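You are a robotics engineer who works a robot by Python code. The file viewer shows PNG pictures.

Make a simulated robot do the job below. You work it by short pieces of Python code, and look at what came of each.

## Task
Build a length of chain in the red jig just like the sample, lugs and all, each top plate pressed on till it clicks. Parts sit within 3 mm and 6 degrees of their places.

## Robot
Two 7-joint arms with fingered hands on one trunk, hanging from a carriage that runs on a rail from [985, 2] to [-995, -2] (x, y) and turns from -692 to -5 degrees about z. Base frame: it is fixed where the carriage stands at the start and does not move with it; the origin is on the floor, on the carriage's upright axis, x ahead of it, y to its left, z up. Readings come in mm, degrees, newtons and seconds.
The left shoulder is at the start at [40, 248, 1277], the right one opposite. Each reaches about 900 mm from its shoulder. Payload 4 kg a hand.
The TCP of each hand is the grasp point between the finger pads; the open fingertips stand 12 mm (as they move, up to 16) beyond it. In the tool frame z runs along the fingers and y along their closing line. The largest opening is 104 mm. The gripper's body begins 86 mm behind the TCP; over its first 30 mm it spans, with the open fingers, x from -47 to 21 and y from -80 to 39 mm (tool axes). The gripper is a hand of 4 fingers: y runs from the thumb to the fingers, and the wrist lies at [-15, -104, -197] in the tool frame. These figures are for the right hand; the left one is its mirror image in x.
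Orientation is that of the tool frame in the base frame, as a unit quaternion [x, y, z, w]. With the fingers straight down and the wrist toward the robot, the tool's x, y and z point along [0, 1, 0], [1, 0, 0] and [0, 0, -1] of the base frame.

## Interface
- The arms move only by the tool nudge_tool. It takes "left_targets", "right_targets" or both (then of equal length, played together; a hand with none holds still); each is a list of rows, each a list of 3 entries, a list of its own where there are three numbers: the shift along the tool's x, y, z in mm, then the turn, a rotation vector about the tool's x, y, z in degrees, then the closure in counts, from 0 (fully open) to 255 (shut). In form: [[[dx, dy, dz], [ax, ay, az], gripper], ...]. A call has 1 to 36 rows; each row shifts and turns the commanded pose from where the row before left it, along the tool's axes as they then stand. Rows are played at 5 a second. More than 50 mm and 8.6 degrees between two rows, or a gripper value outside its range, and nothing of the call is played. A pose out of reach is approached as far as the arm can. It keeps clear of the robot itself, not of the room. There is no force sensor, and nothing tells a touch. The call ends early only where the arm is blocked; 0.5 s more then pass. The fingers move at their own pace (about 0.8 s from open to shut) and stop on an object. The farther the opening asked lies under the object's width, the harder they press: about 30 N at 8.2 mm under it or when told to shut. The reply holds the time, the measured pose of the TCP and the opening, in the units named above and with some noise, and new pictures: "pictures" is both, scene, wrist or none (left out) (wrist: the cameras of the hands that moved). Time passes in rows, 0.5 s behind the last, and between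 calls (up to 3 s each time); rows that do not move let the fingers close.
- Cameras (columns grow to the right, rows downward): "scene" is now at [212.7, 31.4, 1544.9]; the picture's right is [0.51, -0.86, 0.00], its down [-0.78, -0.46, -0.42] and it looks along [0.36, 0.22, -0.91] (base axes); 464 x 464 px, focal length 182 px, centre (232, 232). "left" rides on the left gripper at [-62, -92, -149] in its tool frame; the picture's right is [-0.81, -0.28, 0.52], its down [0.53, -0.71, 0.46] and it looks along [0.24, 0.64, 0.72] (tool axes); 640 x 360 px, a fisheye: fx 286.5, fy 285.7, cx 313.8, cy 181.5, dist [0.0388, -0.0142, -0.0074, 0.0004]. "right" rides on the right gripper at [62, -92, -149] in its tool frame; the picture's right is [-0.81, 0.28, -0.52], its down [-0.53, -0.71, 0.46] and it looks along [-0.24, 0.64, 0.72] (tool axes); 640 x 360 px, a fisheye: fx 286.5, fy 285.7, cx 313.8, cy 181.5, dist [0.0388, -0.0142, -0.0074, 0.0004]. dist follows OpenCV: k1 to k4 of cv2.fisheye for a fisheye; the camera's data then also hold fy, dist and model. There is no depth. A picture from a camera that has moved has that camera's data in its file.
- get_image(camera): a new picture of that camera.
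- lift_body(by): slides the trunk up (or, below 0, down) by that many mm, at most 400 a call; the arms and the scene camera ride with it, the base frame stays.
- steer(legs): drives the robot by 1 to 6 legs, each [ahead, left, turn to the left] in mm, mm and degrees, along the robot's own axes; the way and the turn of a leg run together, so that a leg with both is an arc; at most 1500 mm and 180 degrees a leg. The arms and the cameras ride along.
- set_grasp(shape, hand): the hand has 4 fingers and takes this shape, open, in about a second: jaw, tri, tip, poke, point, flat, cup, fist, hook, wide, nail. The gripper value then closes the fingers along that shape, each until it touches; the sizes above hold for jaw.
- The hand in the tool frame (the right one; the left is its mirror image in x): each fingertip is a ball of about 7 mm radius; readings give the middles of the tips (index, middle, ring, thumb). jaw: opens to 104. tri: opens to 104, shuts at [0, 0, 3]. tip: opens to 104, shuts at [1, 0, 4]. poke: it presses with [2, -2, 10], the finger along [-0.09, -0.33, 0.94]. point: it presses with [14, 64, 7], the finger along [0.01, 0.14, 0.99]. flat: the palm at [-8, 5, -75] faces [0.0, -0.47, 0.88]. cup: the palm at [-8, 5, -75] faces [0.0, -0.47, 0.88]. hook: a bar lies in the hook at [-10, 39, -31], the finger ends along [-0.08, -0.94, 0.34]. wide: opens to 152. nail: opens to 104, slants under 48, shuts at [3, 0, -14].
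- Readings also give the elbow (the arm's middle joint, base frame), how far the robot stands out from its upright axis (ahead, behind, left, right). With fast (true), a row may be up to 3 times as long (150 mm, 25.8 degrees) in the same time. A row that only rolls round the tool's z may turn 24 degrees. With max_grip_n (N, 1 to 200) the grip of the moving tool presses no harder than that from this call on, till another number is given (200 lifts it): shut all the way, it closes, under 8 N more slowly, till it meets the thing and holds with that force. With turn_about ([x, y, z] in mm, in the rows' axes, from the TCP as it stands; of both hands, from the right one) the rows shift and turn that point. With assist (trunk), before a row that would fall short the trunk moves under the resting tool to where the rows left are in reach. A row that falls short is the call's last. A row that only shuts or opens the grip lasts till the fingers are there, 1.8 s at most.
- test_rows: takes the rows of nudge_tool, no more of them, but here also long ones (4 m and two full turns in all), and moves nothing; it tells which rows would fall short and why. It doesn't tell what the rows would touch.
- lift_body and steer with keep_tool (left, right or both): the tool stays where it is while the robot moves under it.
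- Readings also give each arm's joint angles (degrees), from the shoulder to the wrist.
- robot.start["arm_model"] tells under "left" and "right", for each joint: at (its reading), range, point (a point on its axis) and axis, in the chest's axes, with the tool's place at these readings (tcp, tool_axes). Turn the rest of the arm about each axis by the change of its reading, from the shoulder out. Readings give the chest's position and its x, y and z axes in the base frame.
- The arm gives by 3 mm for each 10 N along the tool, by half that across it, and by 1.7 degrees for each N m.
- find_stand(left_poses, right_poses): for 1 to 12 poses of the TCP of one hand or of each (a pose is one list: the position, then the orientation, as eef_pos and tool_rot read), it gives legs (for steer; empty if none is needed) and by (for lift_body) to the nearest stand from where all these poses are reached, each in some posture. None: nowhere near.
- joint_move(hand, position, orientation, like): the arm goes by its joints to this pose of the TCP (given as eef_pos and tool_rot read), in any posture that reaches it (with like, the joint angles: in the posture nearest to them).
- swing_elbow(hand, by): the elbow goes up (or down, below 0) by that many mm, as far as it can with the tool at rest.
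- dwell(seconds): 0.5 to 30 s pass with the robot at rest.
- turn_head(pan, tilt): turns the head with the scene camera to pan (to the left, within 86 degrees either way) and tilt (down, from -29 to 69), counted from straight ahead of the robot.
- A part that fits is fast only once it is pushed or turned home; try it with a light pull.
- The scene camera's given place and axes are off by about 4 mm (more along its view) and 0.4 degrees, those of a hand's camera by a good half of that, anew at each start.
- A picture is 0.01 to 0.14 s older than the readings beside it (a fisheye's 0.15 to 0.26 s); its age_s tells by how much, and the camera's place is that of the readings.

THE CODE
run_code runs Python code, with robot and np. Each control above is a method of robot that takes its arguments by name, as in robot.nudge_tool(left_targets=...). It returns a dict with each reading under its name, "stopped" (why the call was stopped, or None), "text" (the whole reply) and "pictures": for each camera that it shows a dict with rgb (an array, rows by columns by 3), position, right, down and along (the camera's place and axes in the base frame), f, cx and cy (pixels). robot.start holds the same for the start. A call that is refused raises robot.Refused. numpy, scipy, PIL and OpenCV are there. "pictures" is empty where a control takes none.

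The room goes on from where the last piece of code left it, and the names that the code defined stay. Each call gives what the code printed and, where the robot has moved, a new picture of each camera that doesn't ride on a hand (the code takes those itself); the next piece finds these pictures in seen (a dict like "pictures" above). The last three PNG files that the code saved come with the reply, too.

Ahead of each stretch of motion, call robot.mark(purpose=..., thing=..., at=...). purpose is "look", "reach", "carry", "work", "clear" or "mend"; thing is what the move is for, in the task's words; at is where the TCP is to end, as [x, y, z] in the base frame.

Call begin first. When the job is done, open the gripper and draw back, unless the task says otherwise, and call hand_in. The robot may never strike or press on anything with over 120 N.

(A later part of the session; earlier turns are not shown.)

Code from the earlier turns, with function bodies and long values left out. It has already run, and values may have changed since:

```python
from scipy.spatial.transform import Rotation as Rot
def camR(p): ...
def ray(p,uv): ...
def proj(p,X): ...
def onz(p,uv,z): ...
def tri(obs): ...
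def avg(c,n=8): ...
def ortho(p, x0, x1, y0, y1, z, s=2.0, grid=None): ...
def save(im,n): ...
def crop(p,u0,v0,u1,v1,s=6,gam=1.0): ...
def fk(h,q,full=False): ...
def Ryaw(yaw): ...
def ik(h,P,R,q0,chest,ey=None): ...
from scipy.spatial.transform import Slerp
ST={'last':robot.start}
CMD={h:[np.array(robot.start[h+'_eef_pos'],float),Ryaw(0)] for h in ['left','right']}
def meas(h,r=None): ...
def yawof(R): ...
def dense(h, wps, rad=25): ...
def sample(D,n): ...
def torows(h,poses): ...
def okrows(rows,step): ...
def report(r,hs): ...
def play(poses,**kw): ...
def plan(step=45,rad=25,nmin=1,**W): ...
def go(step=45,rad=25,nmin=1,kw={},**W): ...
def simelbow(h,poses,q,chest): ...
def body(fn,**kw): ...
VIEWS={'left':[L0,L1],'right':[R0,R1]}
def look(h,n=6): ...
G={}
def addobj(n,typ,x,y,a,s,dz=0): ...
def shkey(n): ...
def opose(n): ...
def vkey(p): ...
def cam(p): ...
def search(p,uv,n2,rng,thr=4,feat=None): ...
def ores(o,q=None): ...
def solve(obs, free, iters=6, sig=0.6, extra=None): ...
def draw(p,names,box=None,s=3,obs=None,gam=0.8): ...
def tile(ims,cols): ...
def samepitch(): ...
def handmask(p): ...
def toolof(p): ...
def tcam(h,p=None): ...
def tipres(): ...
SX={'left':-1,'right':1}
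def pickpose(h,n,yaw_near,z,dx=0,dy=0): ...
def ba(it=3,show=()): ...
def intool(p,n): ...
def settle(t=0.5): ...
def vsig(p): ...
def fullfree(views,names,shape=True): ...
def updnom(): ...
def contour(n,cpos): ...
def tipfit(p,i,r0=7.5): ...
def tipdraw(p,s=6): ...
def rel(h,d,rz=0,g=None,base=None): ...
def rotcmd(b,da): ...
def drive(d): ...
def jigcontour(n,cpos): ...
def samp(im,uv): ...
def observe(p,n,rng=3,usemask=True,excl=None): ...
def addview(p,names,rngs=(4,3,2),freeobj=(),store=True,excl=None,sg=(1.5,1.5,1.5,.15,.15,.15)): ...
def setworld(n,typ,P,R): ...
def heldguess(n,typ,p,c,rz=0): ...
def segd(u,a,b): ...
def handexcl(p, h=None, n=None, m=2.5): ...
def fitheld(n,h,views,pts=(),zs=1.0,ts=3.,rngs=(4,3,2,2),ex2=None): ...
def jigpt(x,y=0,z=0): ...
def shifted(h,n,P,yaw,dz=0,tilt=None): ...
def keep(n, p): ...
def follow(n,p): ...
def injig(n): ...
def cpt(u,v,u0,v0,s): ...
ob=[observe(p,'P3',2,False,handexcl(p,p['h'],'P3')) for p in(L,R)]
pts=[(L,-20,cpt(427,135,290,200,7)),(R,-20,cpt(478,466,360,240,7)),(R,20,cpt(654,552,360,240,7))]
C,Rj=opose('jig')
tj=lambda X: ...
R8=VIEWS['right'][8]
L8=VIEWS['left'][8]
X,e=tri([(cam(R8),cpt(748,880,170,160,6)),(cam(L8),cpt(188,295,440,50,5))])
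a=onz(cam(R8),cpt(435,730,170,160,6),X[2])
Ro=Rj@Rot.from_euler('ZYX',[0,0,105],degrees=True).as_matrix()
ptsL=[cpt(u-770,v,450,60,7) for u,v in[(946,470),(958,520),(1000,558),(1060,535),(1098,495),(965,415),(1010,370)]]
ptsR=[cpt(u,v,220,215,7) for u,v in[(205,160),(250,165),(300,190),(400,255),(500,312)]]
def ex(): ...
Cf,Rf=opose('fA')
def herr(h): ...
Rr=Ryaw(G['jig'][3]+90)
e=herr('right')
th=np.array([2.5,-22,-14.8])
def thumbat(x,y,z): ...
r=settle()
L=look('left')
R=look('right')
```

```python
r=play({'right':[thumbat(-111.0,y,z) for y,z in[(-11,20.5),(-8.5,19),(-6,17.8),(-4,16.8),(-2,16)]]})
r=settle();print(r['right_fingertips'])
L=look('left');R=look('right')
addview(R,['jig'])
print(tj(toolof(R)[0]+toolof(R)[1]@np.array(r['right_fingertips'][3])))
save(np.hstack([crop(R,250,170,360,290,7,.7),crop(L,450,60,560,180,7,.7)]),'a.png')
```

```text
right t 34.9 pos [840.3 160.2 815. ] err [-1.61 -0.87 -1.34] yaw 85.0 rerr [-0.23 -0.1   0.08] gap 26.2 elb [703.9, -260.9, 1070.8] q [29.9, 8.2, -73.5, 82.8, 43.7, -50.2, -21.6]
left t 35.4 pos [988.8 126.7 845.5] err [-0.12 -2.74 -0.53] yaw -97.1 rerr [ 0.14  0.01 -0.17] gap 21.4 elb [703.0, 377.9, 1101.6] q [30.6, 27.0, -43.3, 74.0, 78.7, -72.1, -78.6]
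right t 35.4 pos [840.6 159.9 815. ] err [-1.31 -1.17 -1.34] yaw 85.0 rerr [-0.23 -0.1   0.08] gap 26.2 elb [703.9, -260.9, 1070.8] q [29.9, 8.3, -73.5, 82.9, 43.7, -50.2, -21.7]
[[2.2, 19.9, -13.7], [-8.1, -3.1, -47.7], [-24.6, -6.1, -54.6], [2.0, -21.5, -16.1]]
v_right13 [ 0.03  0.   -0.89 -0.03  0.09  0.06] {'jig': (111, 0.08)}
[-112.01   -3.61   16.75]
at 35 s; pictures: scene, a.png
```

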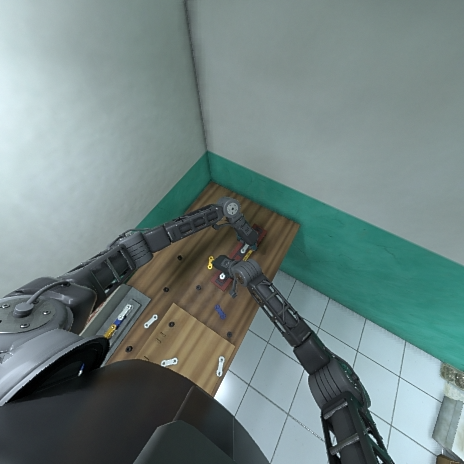

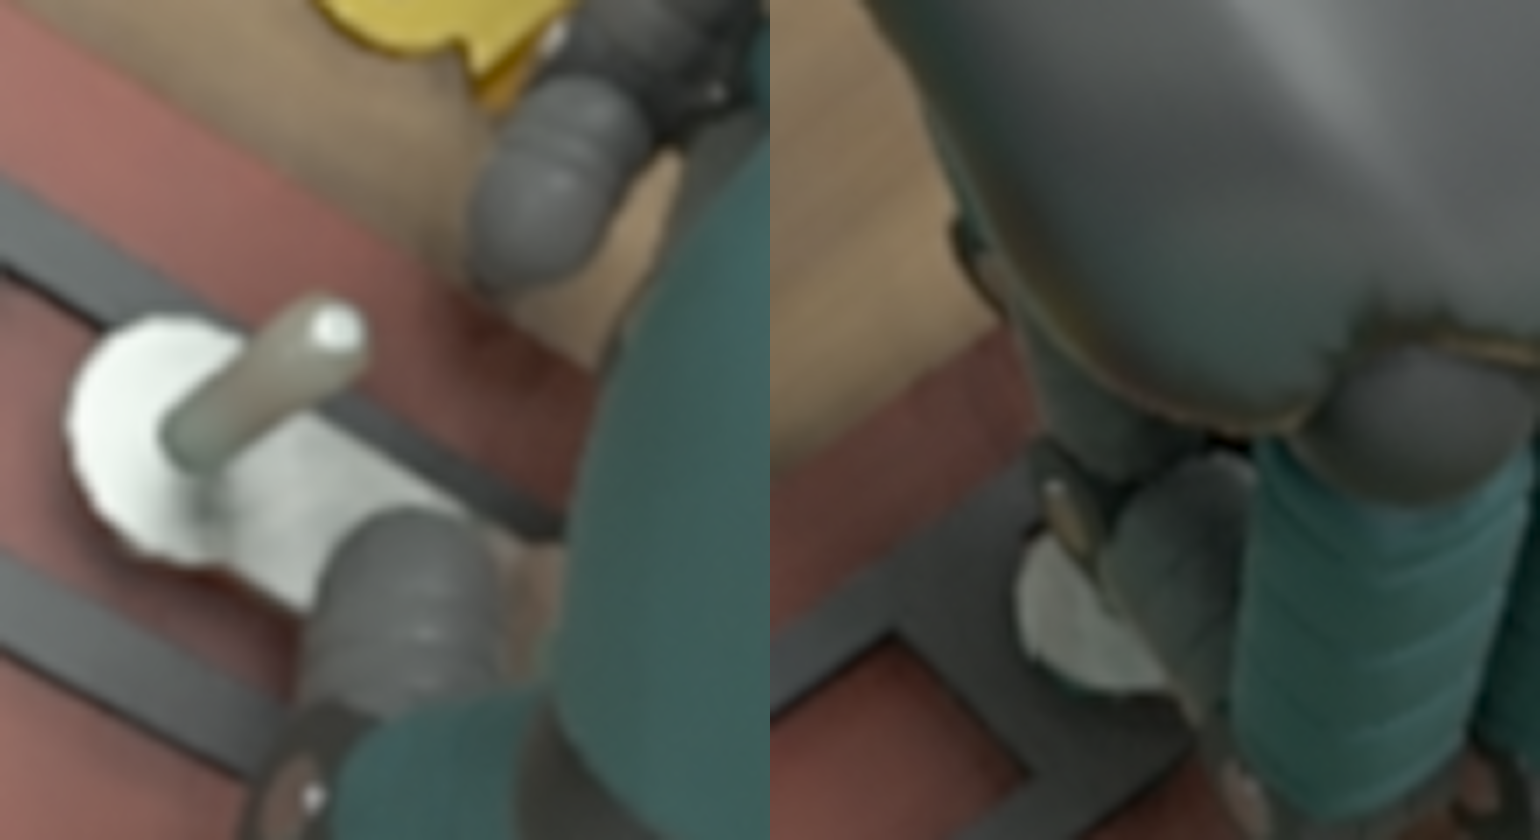

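```python
addview(L,['jig'])
_handexcl=handexcl
def handexcl(p,h=None,n=None,m=2.5):
    e=_handexcl(p,h,n,m)
    if h is None or h==p['h']: return e
    e2=_handexcl(p,p['h'],n,m);return lambda X,uv,T:e(X,uv,T)|e2(X,uv,T)
setworld('hA','pin',jigpt(-111,3,1.5),opose('jig')[1])
ob=fitheld('hA','right',[R,L],[(R,[-20,0,27.8],cpt(337,327,250,170,7),.6)],zs=.7,ts=4,rngs=(5,4,3,2),ex2=lambda p,X,uv,T:(X[:,0]<24)&(p is L))
print(injig('hA'))
save(np.hstack([draw(R,['hA'],[250,170,360,290],7,ob,gam=.7),draw(L,['hA'],[450,60,560,180],7,ob,gam=.7)]),'a.png')
```

```text
v_left13 [ 0.34 -0.97 -0.8   0.01  0.07  0.06] {'jig': (126, 0.1)}
hA [838.63 146.37 817.28  -8.92  -0.19  -0.27] sd [0.31 0.24 0.5  0.95 0.78 0.87] [(23, 0.2), (11, 0.34)] in tool (array([  0.35, -14.04,  -1.68]), np.float64(3.9735057283900233))
(array([-110.35,    3.8 ,    2.31]), np.float64(-3.7957673489913475), array([-0.19, -0.27]))
at 35 s; pictures: a.png
```

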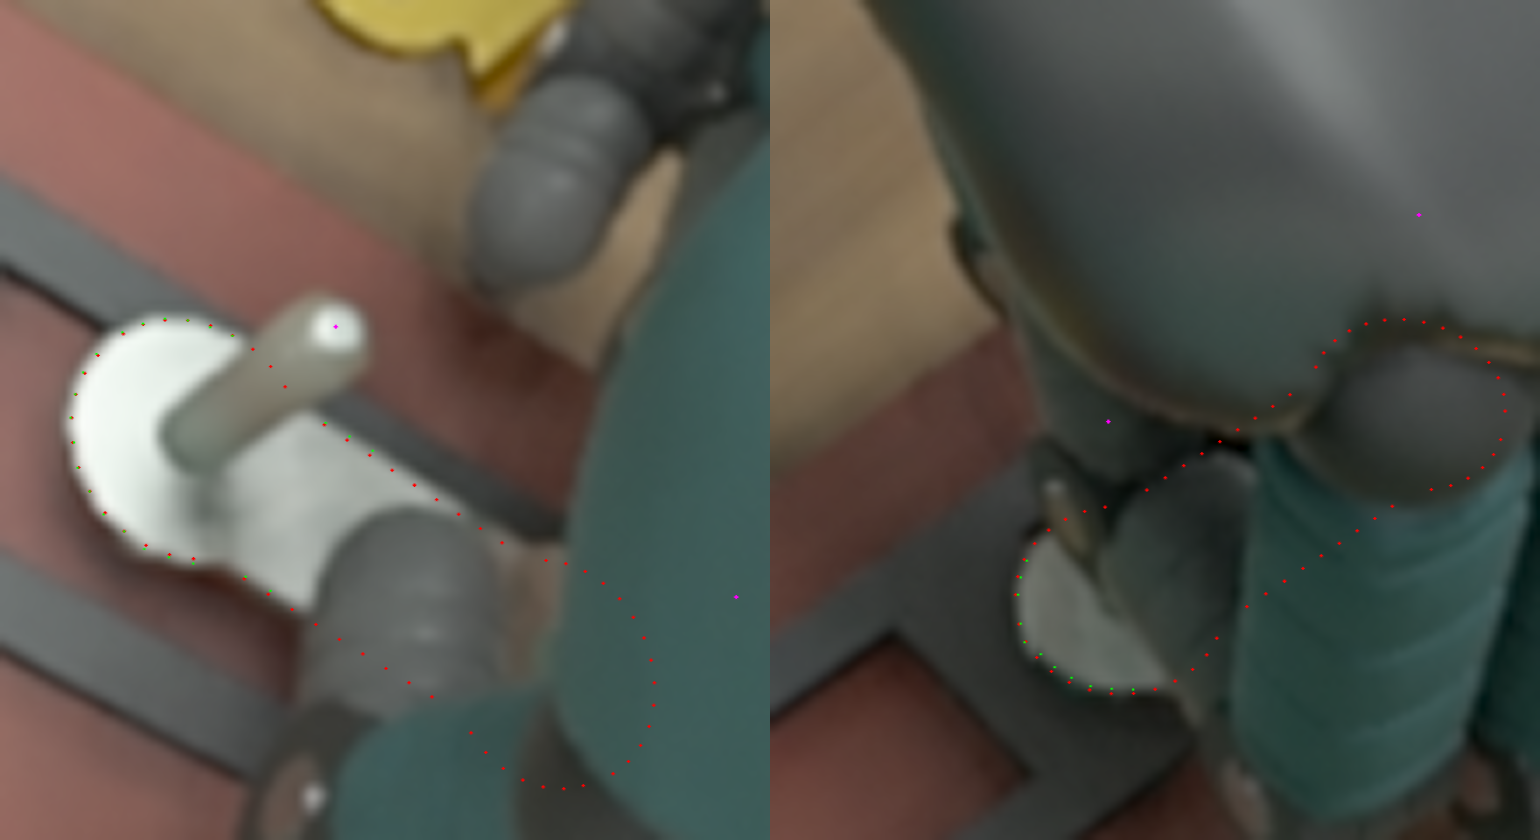

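```python
P,Rr=CMD['right'];e=herr('right')
Rn=Ryaw(G['hA'][3]+90);Pn=np.array([G['hA'][0],G['hA'][1],jigpt(0,0,2)[2]])-Rn@np.array([2.8,-2.5,-6.7])-e
print(P,Pn,e)
robot.mark(purpose='mend',thing='fallen pin plate',at=[float(v) for v in jigpt(-120,0,-4)])
r=play({'right':[((P+Pn)/2+[0,0,3],Rn,194),(Pn+[0,0,3],Rn,197),(Pn,Rn,197),(Pn+[0,0,-.5],Rn,197),(Pn+[0,0,-.5],Rn,255),(Pn+[0,0,-.5],Rn,255)]},max_grip_n=5)
r=settle();print(r['right_fingertips'])
L=look('left');R=look('right')
addview(R,['jig']);addview(L,['jig'])
save(np.hstack([draw(R,['hA'],[250,170,360,290],7,gam=.7),draw(L,['hA'],[450,60,560,180],7,gam=.7)]),'a.png')
```

```text
[841.91 161.07 816.34] [843.51 149.15 811.07] [-1.73 -0.74 -0.79]
right t 37.5 pos [841.8 147.2 811.3] err [-1.71 -1.95  0.73] yaw 80.9 rerr [-0.13 -0.22 -0.14] gap 13.1 elb [698.1, -277.1, 1068.6] q [28.9, 10.5, -73.6, 85.1, 40.3, -49.1, -16.3]
left t 38.0 pos [988.7 126.6 845.5] err [-0.22 -2.84 -0.53] yaw -97.1 rerr [ 0.14  0.01 -0.17] gap 21.4 elb [703.0, 377.9, 1101.6] q [30.6, 27.0, -43.3, 74.1, 78.7, -72.1, -78.5]
right t 38.0 pos [841.8 147.2 811.5] err [-1.71 -1.95  0.93] yaw 80.9 rerr [-0.13 -0.22 -0.14] gap 12.7 elb [698.1, -277.1, 1068.6] q [28.9, 10.5, -73.6, 85.2, 40.2, -49.1, -16.2]
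[[3.0, 12.1, -15.2], [-8.3, -3.3, -57.4], [-25.2, -5.7, -63.0], [3.4, -15.1, -15.8]]
v_right14 [ 0.41  0.54 -0.59 -0.01  0.07 -0.03] {'jig': (90, 0.08)}
v_left14 [ 0.34 -0.94 -0.75  0.    0.08  0.06] {'jig': (125, 0.09)}
at 38 s; pictures: scene, a.png
```

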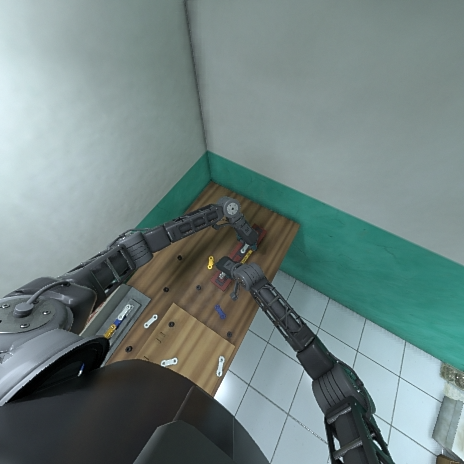

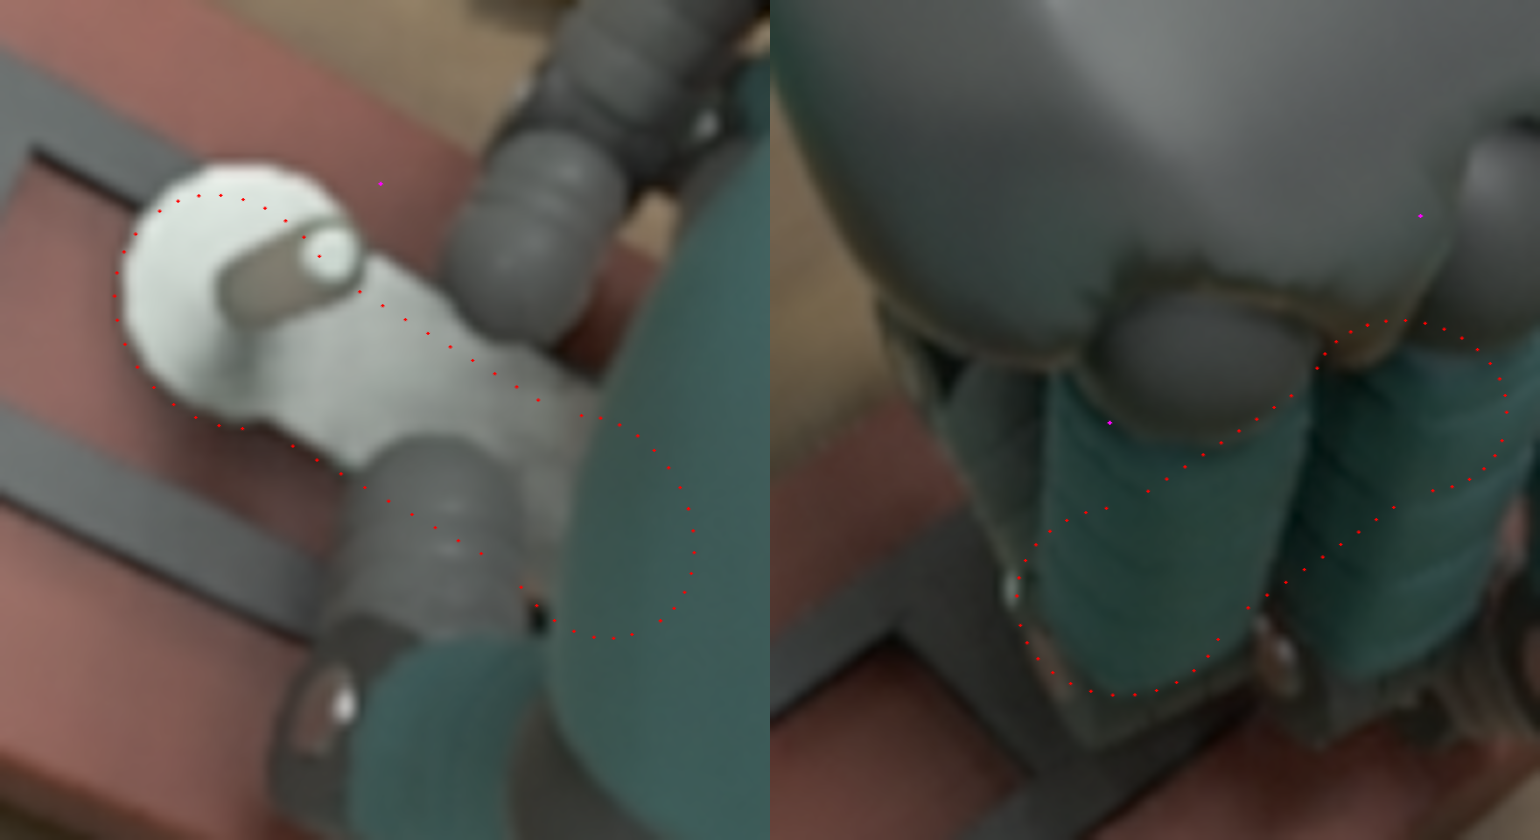

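```python
G['hA'][5]=14;G['hA'][2]+=2;G['hA'][1]+=1
ob=fitheld('hA','right',[R],[(R,[-20,0,27.8],cpt(330,255,250,170,7),.5)],zs=.8,ts=8,rngs=(5,4,3,2))
print(injig('hA'));Cf,Rf=opose('hA')
for q_ in([20,-10.5,0],[-20,-10.5,0],[0,8.1,0],[0,-8.1,0]): print(q_,tj(Cf+Rf@q_))
P_,R_=toolof(R)
for t in R['rd']['right_fingertips']: print(tj(P_+R_@np.array(t)))
save(draw(R,['hA'],[250,170,360,290],7,ob,gam=.7),'a.png')
```

```text
hA [839.44 148.11 819.39 -11.29  -3.44  21.21] sd [0.39 0.62 0.79 1.18 0.72 0.7 ] [(23, 0.22)] in tool (array([ 2.  , -0.13, -7.92]), np.float64(2.2237914166265966))
(array([-109.7 ,    5.61,    4.42]), np.float64(-6.161529306971417), array([-3.44, 21.21]))
[20, -10.5, 0] [-90.67  -6.29   1.83]
[-20, -10.5, 0] [-130.37   -2.01   -0.58]
[0, 8.1, 0] [-109.06   13.13    7.34]
[0, -8.1, 0] [-110.33   -1.92    1.49]
[-109.87   17.91   11.62]
[-99.8    2.02  53.95]
[-83.13  -1.51  59.63]
[-112.15   -9.19   12.37]
at 38 s; pictures: a.png
```

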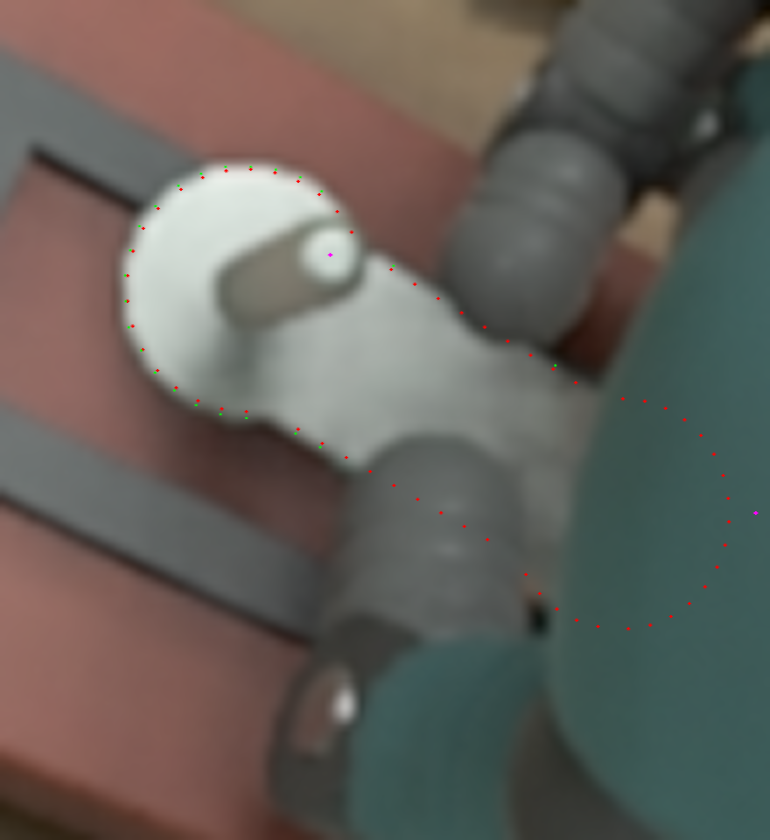

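```python
keep('hA',R)
P,Rr=shifted('right','hA',jigpt(-119.8,-0.4,4.4),G['jig'][3])
P0,R0_=CMD['right'];sl=Slerp([0,1],Rot.from_matrix([R0_,Rr]))
r=play({'right':[(P0+t*(P-P0)+[0,0,.6],sl(t).as_matrix(),255) for t in(.3,.7,1)]})
r=settle();print(r['right_fingertips'])
L=look('left');R=look('right')
addview(R,['jig']);follow('hA',R)
save(np.hstack([draw(R,['hA'],[250,170,360,290],7,gam=.7),draw(L,['hA'],[450,60,560,180],7,gam=.7)]),'a.png')
ob=fitheld('hA','right',[R],zs=.5,ts=2,rngs=(3,2));print(injig('hA'));Cf,Rf=opose('hA')
for q_ in([20,-10.5,0],[-20,-10.5,0]): print(q_,tj(Cf+Rf@q_))
```

```text
right t 39.1 pos [832.1 145.  811.6] err [-0.67  0.5   0.45] yaw 87.1 rerr [-0.11  0.   -0.1 ] gap 9.1 elb [704.7, -280.6, 1069.2] q [30.4, 11.4, -75.2, 85.5, 46.3, -49.5, -23.4]
left t 39.7 pos [990.3 127.3 845.1] err [ 1.38 -2.14 -0.93] yaw -97.1 rerr [ 0.25  0.01 -0.17] gap 21.4 elb [703.0, 377.9, 1101.6] q [30.6, 27.0, -43.3, 74.1, 78.7, -72.1, -78.5]
right t 39.7 pos [832.2 145.4 812. ] err [-0.57  0.9   0.85] yaw 87.1 rerr [-0.11  0.   -0.1 ] gap 7.0 elb [704.7, -280.6, 1069.2] q [30.4, 11.4, -75.1, 85.5, 46.3, -49.5, -23.4]
[[3.8, 10.1, -13.4], [-8.3, -3.3, -57.4], [-24.9, -4.1, -63.2], [3.2, -9.6, -17.4]]
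v_right15 [-0.09 -0.03 -0.97 -0.05  0.08  0.01] {'jig': (92, 0.08)}
hA [829.   142.33 820.36 -17.84  -2.84  21.45] sd [0.9  1.39 0.5  4.46 1.97 1.99] [(8, 0.74)] in tool (array([ 2.19, -3.18, -7.94]), np.float64(15.045860747429856))
(array([-119.58,   -1.09,    5.38]), np.float64(-12.708764375317912), array([-2.84, 21.45]))
[20, -10.5, 0] [-102.05  -15.06    2.54]
[-20, -10.5, 0] [-141.03   -6.27    0.56]
at 40 s; pictures: scene, a.png
```

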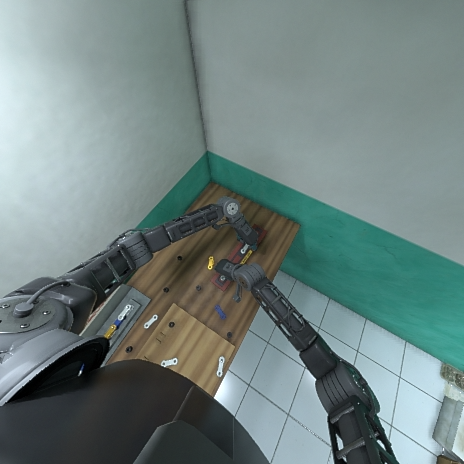

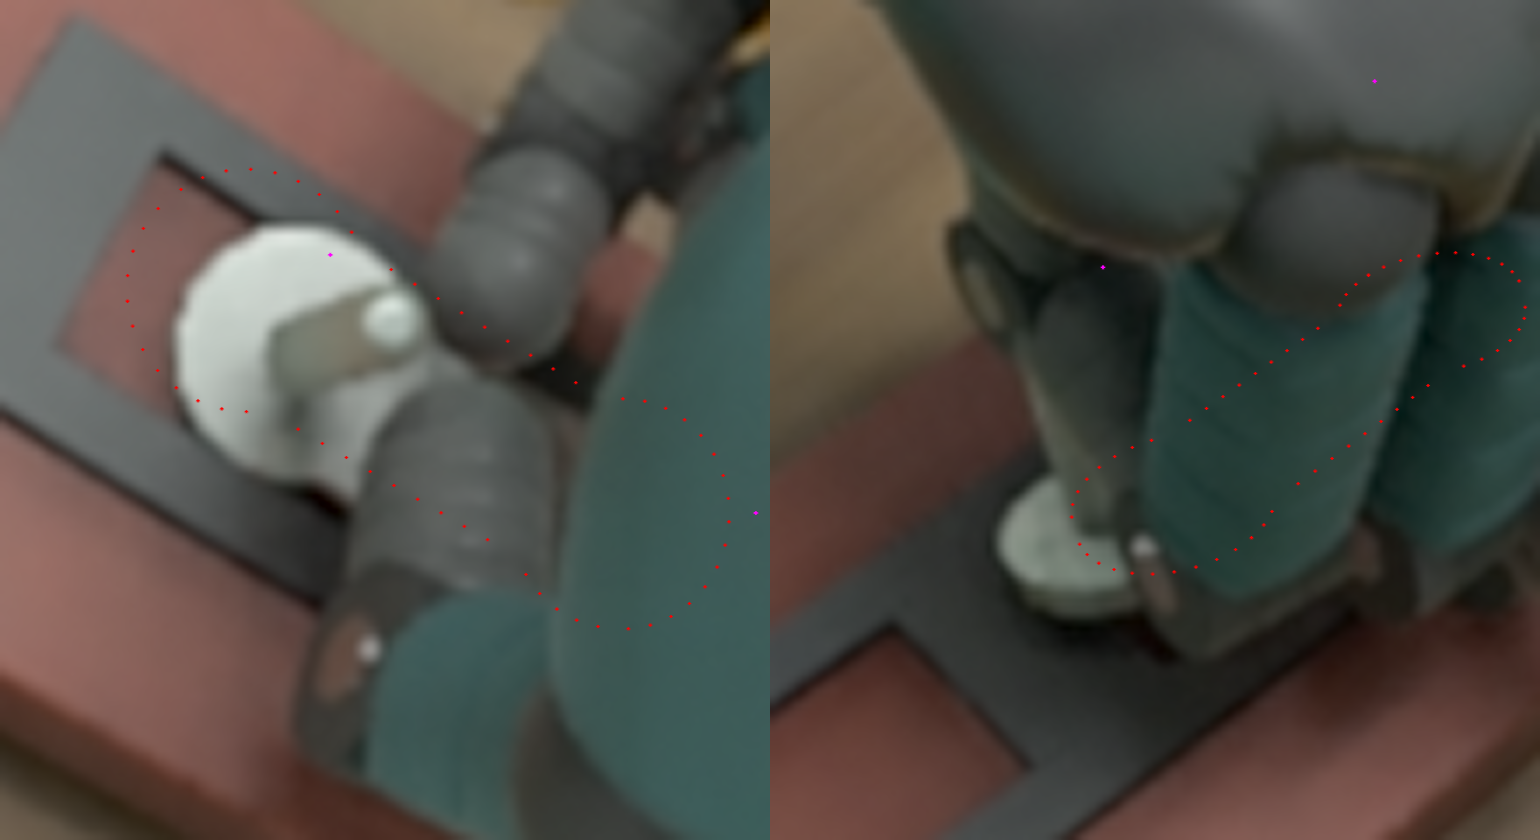

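```python
P,Rr=CMD['right']
r=play({'right':[(P,Rr,197),(P,Rr,197)]})
r=settle();print(r['right_fingertips'])
L=look('left');R=look('right')
addview(R,['jig']);addview(L,['jig'])
setworld('hA','pin',jigpt(-113,0,1),opose('jig')[1])
save(np.hstack([draw(R,['hA'],[250,170,360,290],7,gam=.7),draw(L,['hA'],[450,60,560,180],7,gam=.7)]),'a.png')
```

```text
right t 40.9 pos [831.4 144.8 814.3] err [-1.37  0.3   3.15] yaw 87.4 rerr [-0.12 -0.23  0.13] gap 24.5 elb [704.7, -280.6, 1069.2] q [30.4, 11.5, -75.2, 85.8, 46.1, -49.6, -23.3]
left t 41.5 pos [990.2 126.9 845. ] err [ 1.28 -2.54 -1.03] yaw -97.1 rerr [ 0.25  0.01 -0.17] gap 21.4 elb [703.0, 377.9, 1101.6] q [30.6, 27.0, -43.3, 74.1, 78.7, -72.1, -78.5]
right t 41.5 pos [831.4 144.8 814.4] err [-1.37  0.3   3.25] yaw 87.4 rerr [-0.12 -0.23  0.13] gap 24.5 elb [704.7, -280.6, 1069.2] q [30.4, 11.5, -75.2, 85.9, 46.0, -49.6, -23.2]
[[2.9, 19.4, -14.5], [-9.1, -3.9, -47.7], [-25.6, -7.5, -54.8], [1.9, -20.1, -14.8]]
v_right16 [-0.16  0.36  0.3  -0.01  0.06  0.04] {'jig': (97, 0.08)}
v_left16 [-0.49 -1.09 -0.38 -0.01  0.05  0.02] {'jig': (131, 0.09)}
at 42 s; pictures: scene, a.png
```

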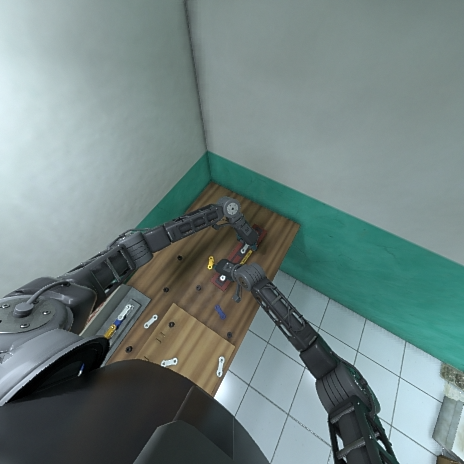

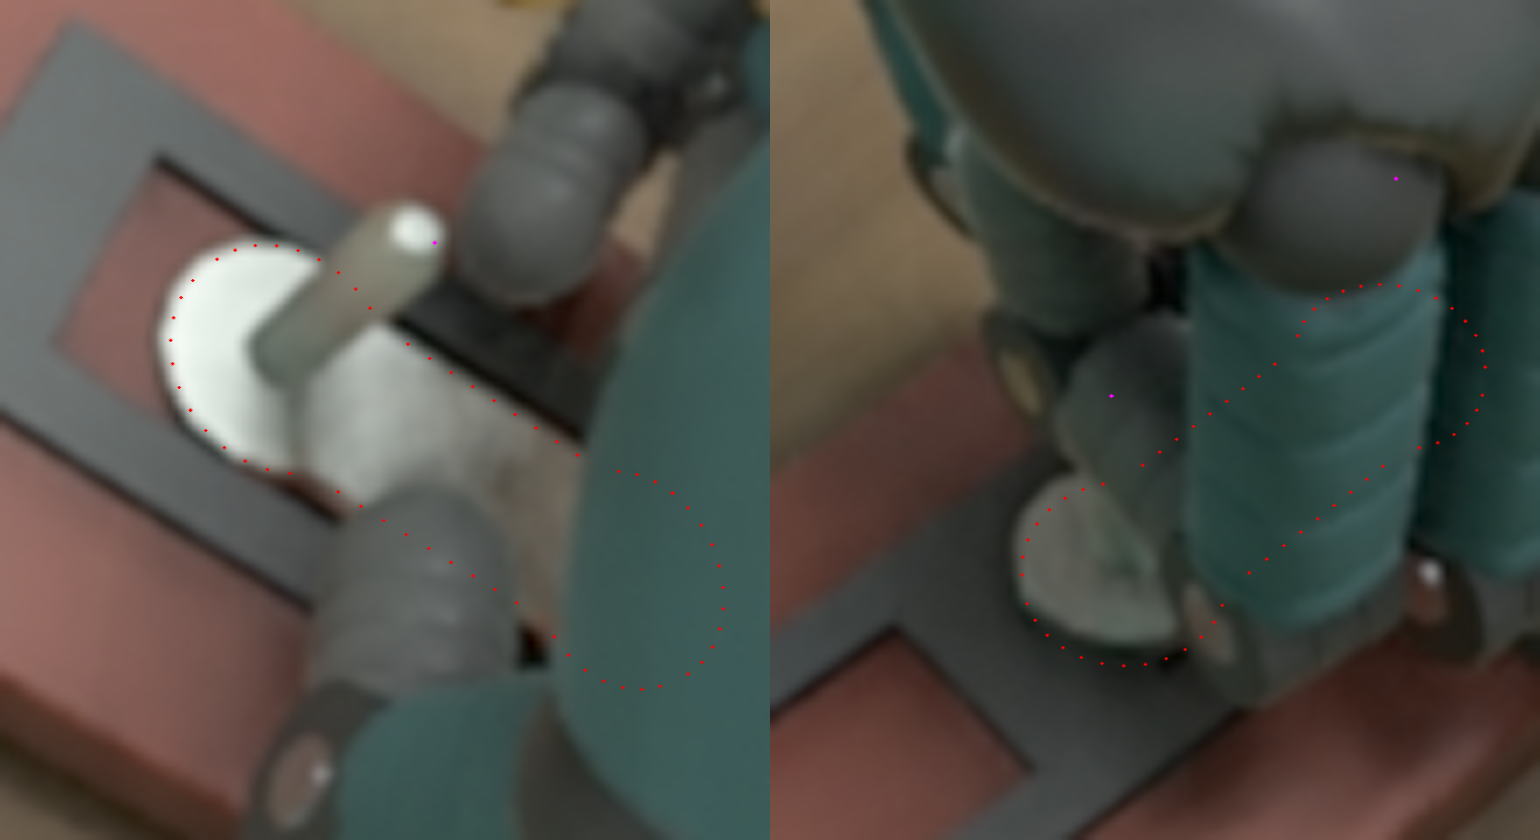

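```python
G['hA'][4]=-2
ob=fitheld('hA','right',[R,L],[(R,[-20,0,27.8],cpt(416,230,250,170,7),.6)],zs=.5,ts=3,rngs=(4,3,2),ex2=lambda p,X,uv,T:(X[:,0]<22)&(p is L))
print(injig('hA'));P_,R_=toolof(R);print(tj(P_))
e=np.array([-1.0,0.5,0]);Rr=Ryaw(G['jig'][3]+90);mid=np.array([4,-1.4,-14.3])
def tipsat(x,y,z,g=250): return (jigpt(x,y,z)-Rr@mid-e,Rr,g)
y0=injig('hA')[0][1]
r=play({'right':[tipsat(-120,-1,16.5,197),tipsat(-120,0,16.5,250),tipsat(-121,0,16,250),tipsat(-123,0,15.5),tipsat(-126,0,15.5),tipsat(-129,0,15.5),tipsat(-131.3,0,15.5)]})
r=settle();print(r['right_fingertips'])
L=look('left');R=look('right')
addview(R,['jig']);addview(L,['jig'])
setworld('P1','pin',jigpt(-120,0,0),opose('jig')[1]);P_,R_=toolof(R);print(tj(P_+R_@mid))
save(np.hstack([draw(R,['P1'],[250,170,360,290],7,gam=.7),draw(L,['P1'],[450,60,560,180],7,gam=.7)]),'a.png')
```

```text
hA [835.56 142.52 816.4   -7.68  -3.51   0.12] sd [0.3  0.21 0.38 0.83 0.73 0.93] [(24, 0.18), (13, 0.11)] in tool (array([-4.42, -2.3 , -2.47]), np.float64(4.993116614639632))
(array([-113.07,   -0.31,    1.43]), np.float64(-2.5555193905122877), array([-3.51,  0.12]))
[-117.57    1.78   -1.06]
right t 44.4 pos [820.8 142.8 817.4] err [-1.73 -2.2   1.23] yaw 84.6 rerr [-0.35 -0.1  -0.26] gap 2.1 elb [694.8, -284.9, 1066.0] q [28.6, 12.3, -74.9, 89.1, 41.3, -50.5, -17.9]
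left t 45.0 pos [987.4 126.9 845.4] err [-1.52 -2.54 -0.63] yaw -97.1 rerr [ 0.14  0.01 -0.17] gap 21.4 elb [703.0, 377.9, 1101.6] q [30.6, 27.0, -43.3, 74.1, 78.7, -72.1, -78.5]
right t 45.0 pos [820.8 142.8 817.3] err [-1.73 -2.2   1.13] yaw 84.6 rerr [-0.23 -0.1  -0.26] gap 2.1 elb [694.8, -284.9, 1066.0] q [28.6, 12.3, -74.9, 89.1, 41.3, -50.5, -17.9]
[[4.5, 8.3, -13.6], [-9.6, -3.8, -47.2], [-24.8, -6.3, -55.9], [3.1, -9.2, -15.3]]
v_right17 [ 0.64  0.77 -0.42 -0.02  0.01  0.06] {'jig': (83, 0.07)}
v_left17 [-0.67  0.32 -0.03  0.03  0.   -0.03] {'jig': (133, 0.08)}
[-132.85   -1.93   16.95]
at 45 s; pictures: scene, a.png
```

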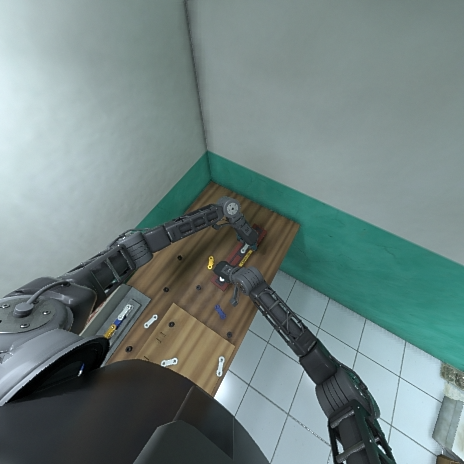

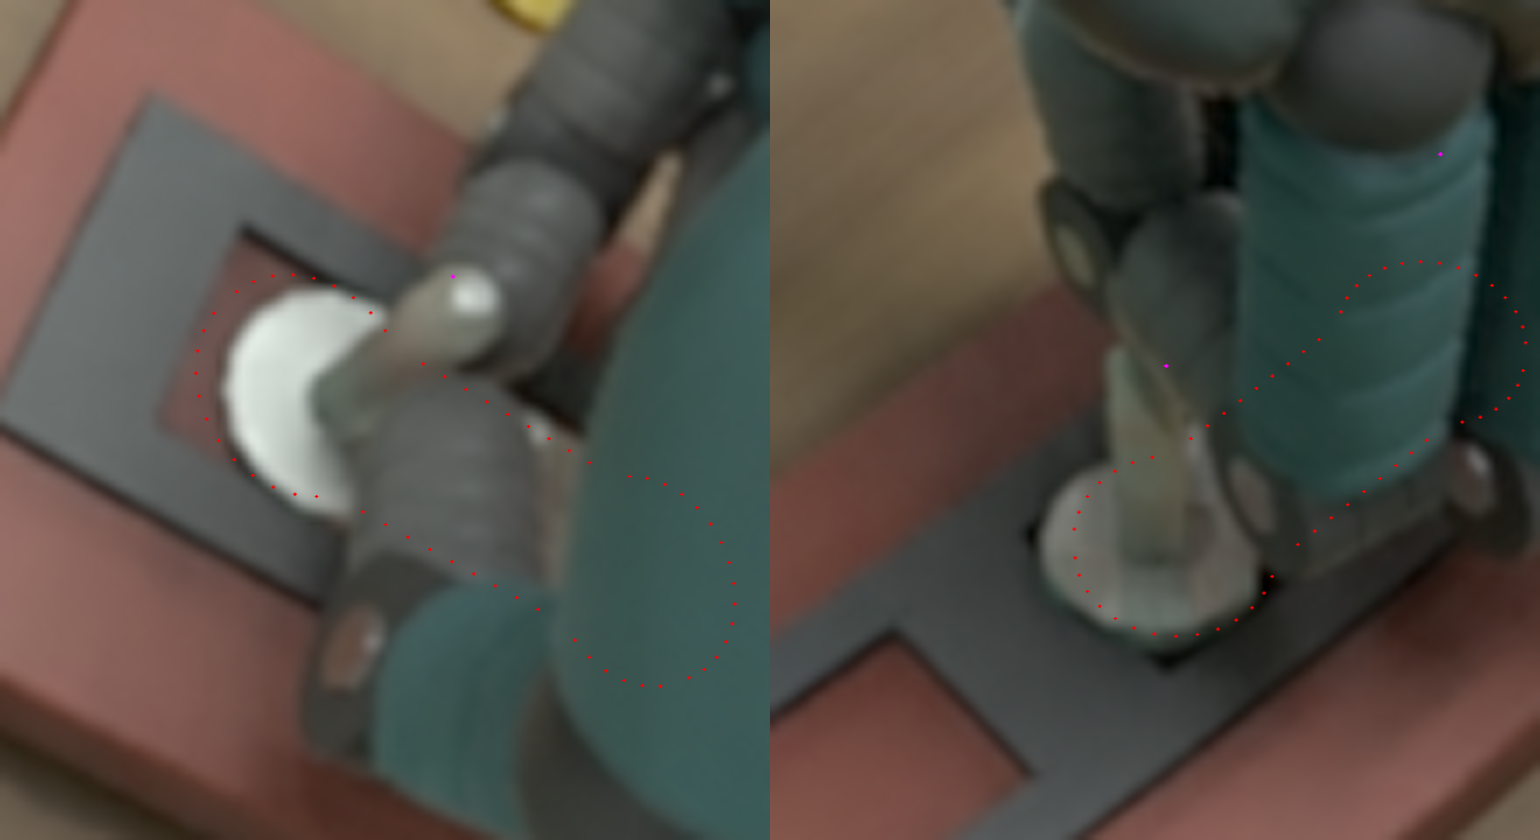

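```python
r=play({'right':[tipsat(-132.8,.6,15.2),tipsat(-134.3,1.2,15)]})
r=settle();print(r['right_fingertips'])
L=look('left');R=look('right')
addview(R,['jig']);addview(L,['jig'])
P_,R_=toolof(R);print(tj(P_+R_@mid))
save(np.hstack([draw(R,['P1'],[250,170,360,290],7,gam=.7),draw(L,['P1'],[450,60,560,180],7,gam=.7)]),'a.png')
```

```text
right t 45.6 pos [818.9 144.3 816.9] err [-0.75 -2.16  1.23] yaw 84.6 rerr [-0.23 -0.1  -0.26] gap 2.1 elb [695.5, -285.6, 1067.8] q [28.4, 12.1, -75.0, 89.0, 41.0, -50.4, -17.7]
left t 46.1 pos [987.4 126.9 845.3] err [-1.52 -2.54 -0.73] yaw -97.1 rerr [ 0.14  0.01 -0.17] gap 21.4 elb [703.0, 377.9, 1101.6] q [30.6, 27.0, -43.3, 74.1, 78.7, -72.1, -78.5]
right t 46.1 pos [819.  144.3 817. ] err [-0.65 -2.16  1.33] yaw 84.6 rerr [-0.23 -0.1  -0.26] gap 2.1 elb [695.5, -285.6, 1067.8] q [28.4, 12.1, -75.0, 89.0, 41.0, -50.4, -17.7]
[[4.5, 8.3, -13.6], [-9.6, -3.8, -47.2], [-24.8, -6.3, -55.9], [3.1, -9.2, -15.3]]
v_right18 [-0.86  0.64  0.59 -0.    0.04  0.05] {'jig': (83, 0.08)}
v_left18 [-0.71  0.21 -0.08  0.03 -0.02 -0.03] {'jig': (137, 0.09)}
[-134.77   -0.36   15.93]
at 46 s; pictures: scene, a.png
```

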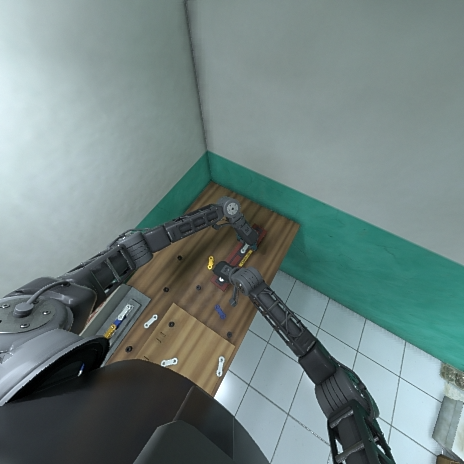

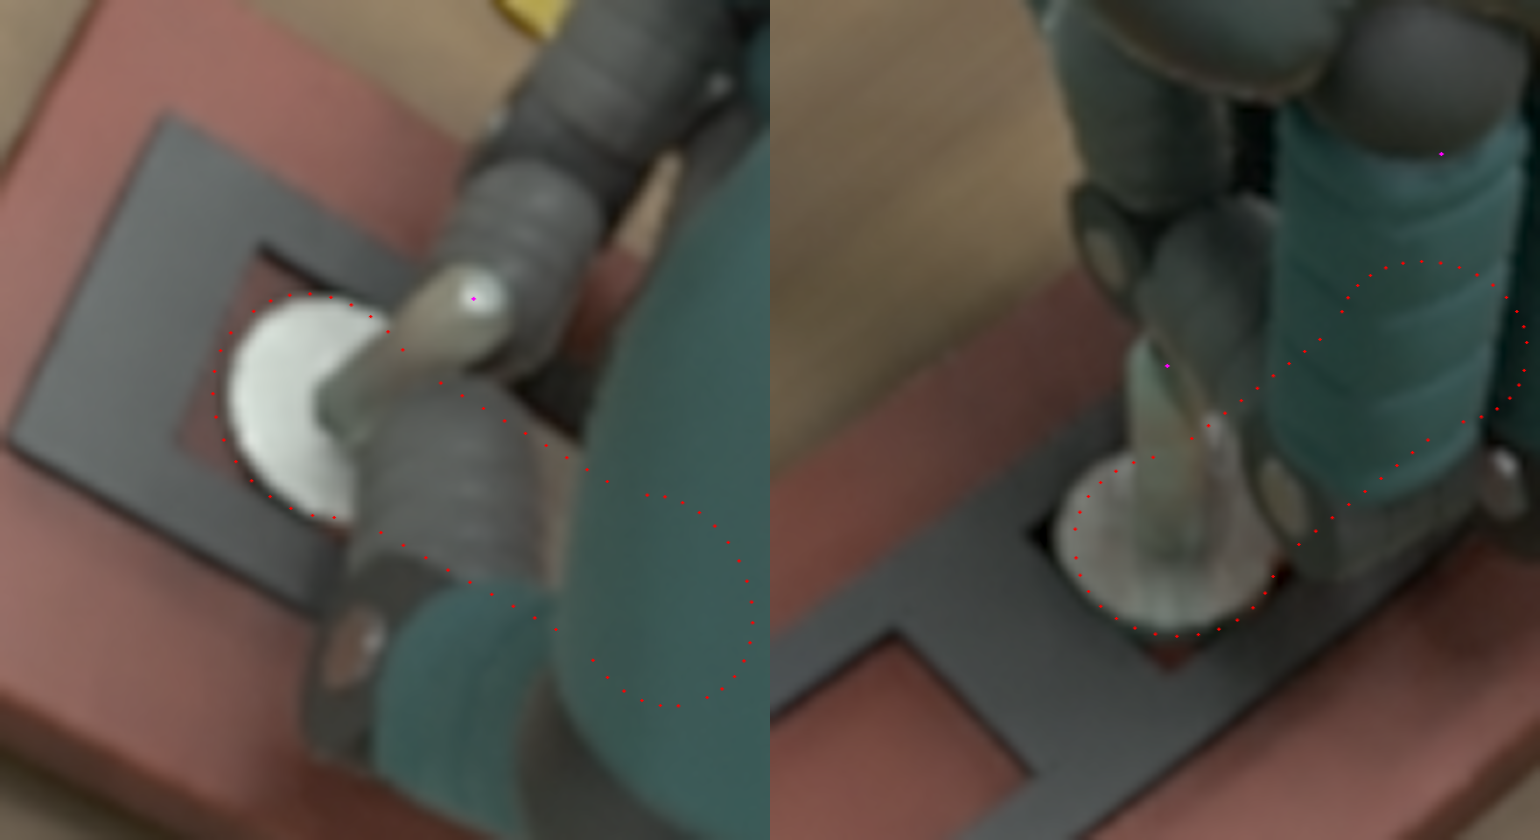

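```python
r=play({'right':[tipsat(-136.4,1.5,15),tipsat(-136.4,1.5,15),tipsat(-136.4,1.5,15),tipsat(-132,1.5,16),tipsat(-126,1.5,22,235),tipsat(-124,1,36,215),tipsat(-124,1,50,205)]})
r=settle();print(r['right_fingertips'])
L=look('left');R=look('right')
addview(R,['jig']);addview(L,['jig'])
save(np.hstack([draw(R,['P1'],[230,190,340,310],7,gam=.7),draw(L,['P1'],[450,60,560,180],7,gam=.7)]),'a.png')
```

```text
right t 47.8 pos [828.  144.9 852.6] err [-1.89 -0.44  1.93] yaw 84.6 rerr [-0.23 -0.1  -0.26] gap 19.2 elb [705.4, -291.2, 1071.9] q [30.5, 12.9, -73.5, 93.4, 42.2, -54.8, -16.0]
left t 48.3 pos [987.3 126.9 845.3] err [-1.62 -2.54 -0.73] yaw -97.1 rerr [ 0.14  0.01 -0.17] gap 21.4 elb [703.0, 377.9, 1101.6] q [30.6, 27.0, -43.3, 74.1, 78.7, -72.1, -78.5]
right t 48.3 pos [828.  144.9 852.3] err [-1.89 -0.44  1.63] yaw 84.6 rerr [-0.23 -0.1  -0.26] gap 19.2 elb [705.4, -291.2, 1071.9] q [30.5, 12.9, -73.5, 93.3, 42.2, -54.8, -16.1]
[[2.6, 17.0, -12.1], [-9.6, -3.8, -47.2], [-24.8, -6.3, -55.9], [2.3, -18.7, -14.8]]
v_right19 [ 0.12  0.37 -0.23 -0.01  0.02  0.05] {'jig': (92, 0.08)}
v_left19 [-0.64  0.34 -0.03  0.02  0.   -0.05] {'jig': (146, 0.09)}
at 48 s; pictures: scene, a.png
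```

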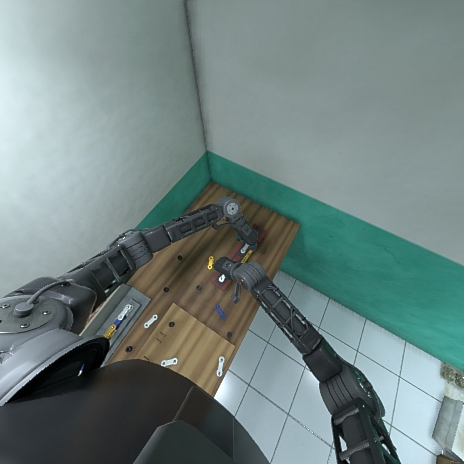

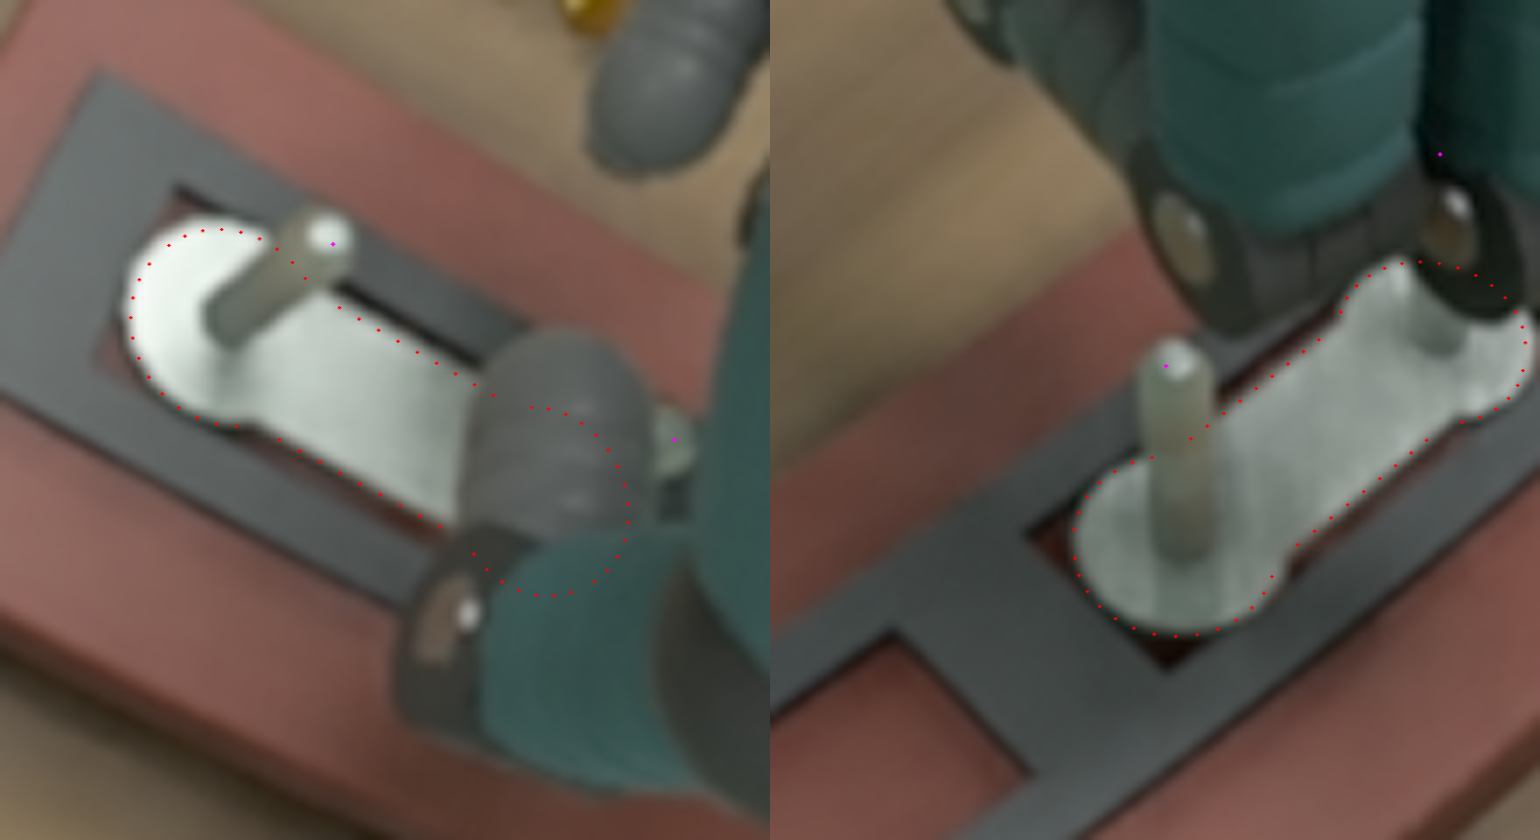

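```python
def caps(h,P,R,elb):
    s=SX[h];T=lambda v:P+R@np.array([v[0]*s,v[1],v[2]],float)
    return [(T((-10,25,-35)),T((-10,15,-85)),38),(T((-12,-20,-100)),T((-15,-104,-197)),52),(T((2,-30,-20)),T((0,-45,-80)),20),(T((62,-92,-149)),T((62,-100,-160)),28),(T((-15,-104,-197)),np.array(elb,float),48)]
def cdist(a,b):
    t=np.linspace(0,1,15)[:,None];return segd(a[0]+t*(a[1]-a[0]),b[0],b[1]).min()-a[2]-b[2]
def check(ps,dc=0):
    r=ST['last'];n=len(list(ps.values())[0]);E={};PP={}
    for h in CMD:
        PP[h]=ps.get(h,[(CMD[h][0],CMD[h][1],0)]*n)
        E[h],q=simelbow(h,PP[h],np.array(r[h+'_joint angles']),np.array(r['chest position']));print(h,'q',q.round(0),'elb',E[h][-1][0],'max elbow y',max(e[0][1] for e in E[h]),'ikerr',max(e[1] for e in E[h]))
    d=[min(cdist(a,b) for a in caps('left',*PP['left'][i][:2],E['left'][i][0]) for b in caps('right',*PP['right'][i][:2],E['right'][i][0])) for i in range(n)]
    print('rows',n,'clear',np.round(d))
    print(robot.test_rows(**{h+'_targets':torows(h,ps[h]) for h in ps})['text'].split('\n')[0])
for n in('P1','P3'):
    ob=[observe(p,n,2,False,handexcl(p,'right',n)) for p in(L,R)];ob=[o for o in ob if o]
    solve(ob,{n:([0,1,3],None,1)},3);print(n,injig(n),[len(o['uv']) for o in ob])
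ba(3,show=['jig','sh_jig','pB','pC'])
ps=plan(left=[((1000,110,885),Ryaw(-70),150),((1035,-19,885),Ryaw(21),100)],right=[((815,40,890),Ryaw(65),150),((830,-130,900),Ryaw(0),100)])
check(ps)
```

```text
P1 (array([-120.74,    0.16,    0.  ]), np.float64(-0.36132495775547113), array([0., 0.])) [45, 31]
P3 (array([40.66,  0.05,  0.  ]), np.float64(0.9193963040448239), array([0., 0.])) [31, 44]
mount_left [-0.83  3.22  3.28 -0.28  0.08 -0.26] [0.45 0.42 0.61 0.05 0.04 0.04]
mount_right [ 2.69  0.63 -0.54 -0.06 -0.05 -0.04] [0.47 0.42 0.6  0.04 0.04 0.04]
zs [800.57 809.53   0.26   0.  ] [0.81 0.81 0.8 ]
jig [948.39 132.83 814.24  -5.12   0.     0.  ] [0.2  0.26 0.04]
sh_jig [  1.    31.59  11.63   2.25 165.01  19.04 -45.29  45.08 -34.5  -21.5 ] [0.06 0.05 0.14 0.08 0.05 0.09 0.27 1.   1.  ]
pB [409.07   4.47   0.     0.27   0.     0.  ] [0.21 0.24 0.15]
pC [545.48 -20.16   0.    21.09   0.     0.  ] [0.22 0.22 0.15]
left q [ 19. -10. -37.  79. -28. -81.  60.] elb [657.0, 176.0, 1054.0] max elbow y 395.0 ikerr 0.0
right q [ -8.  38. -44. 132. -10. -77.  57.] elb [517.0, -429.0, 1076.0] max elbow y -304.0 ikerr 0.0
rows 16 clear [68. 78. 85. 88. 81. 72. 63. 55. 49. 45. 43. 45. 49. 56. 65. 67.]
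every row is in reach
at 48 s; pictures: scene
```

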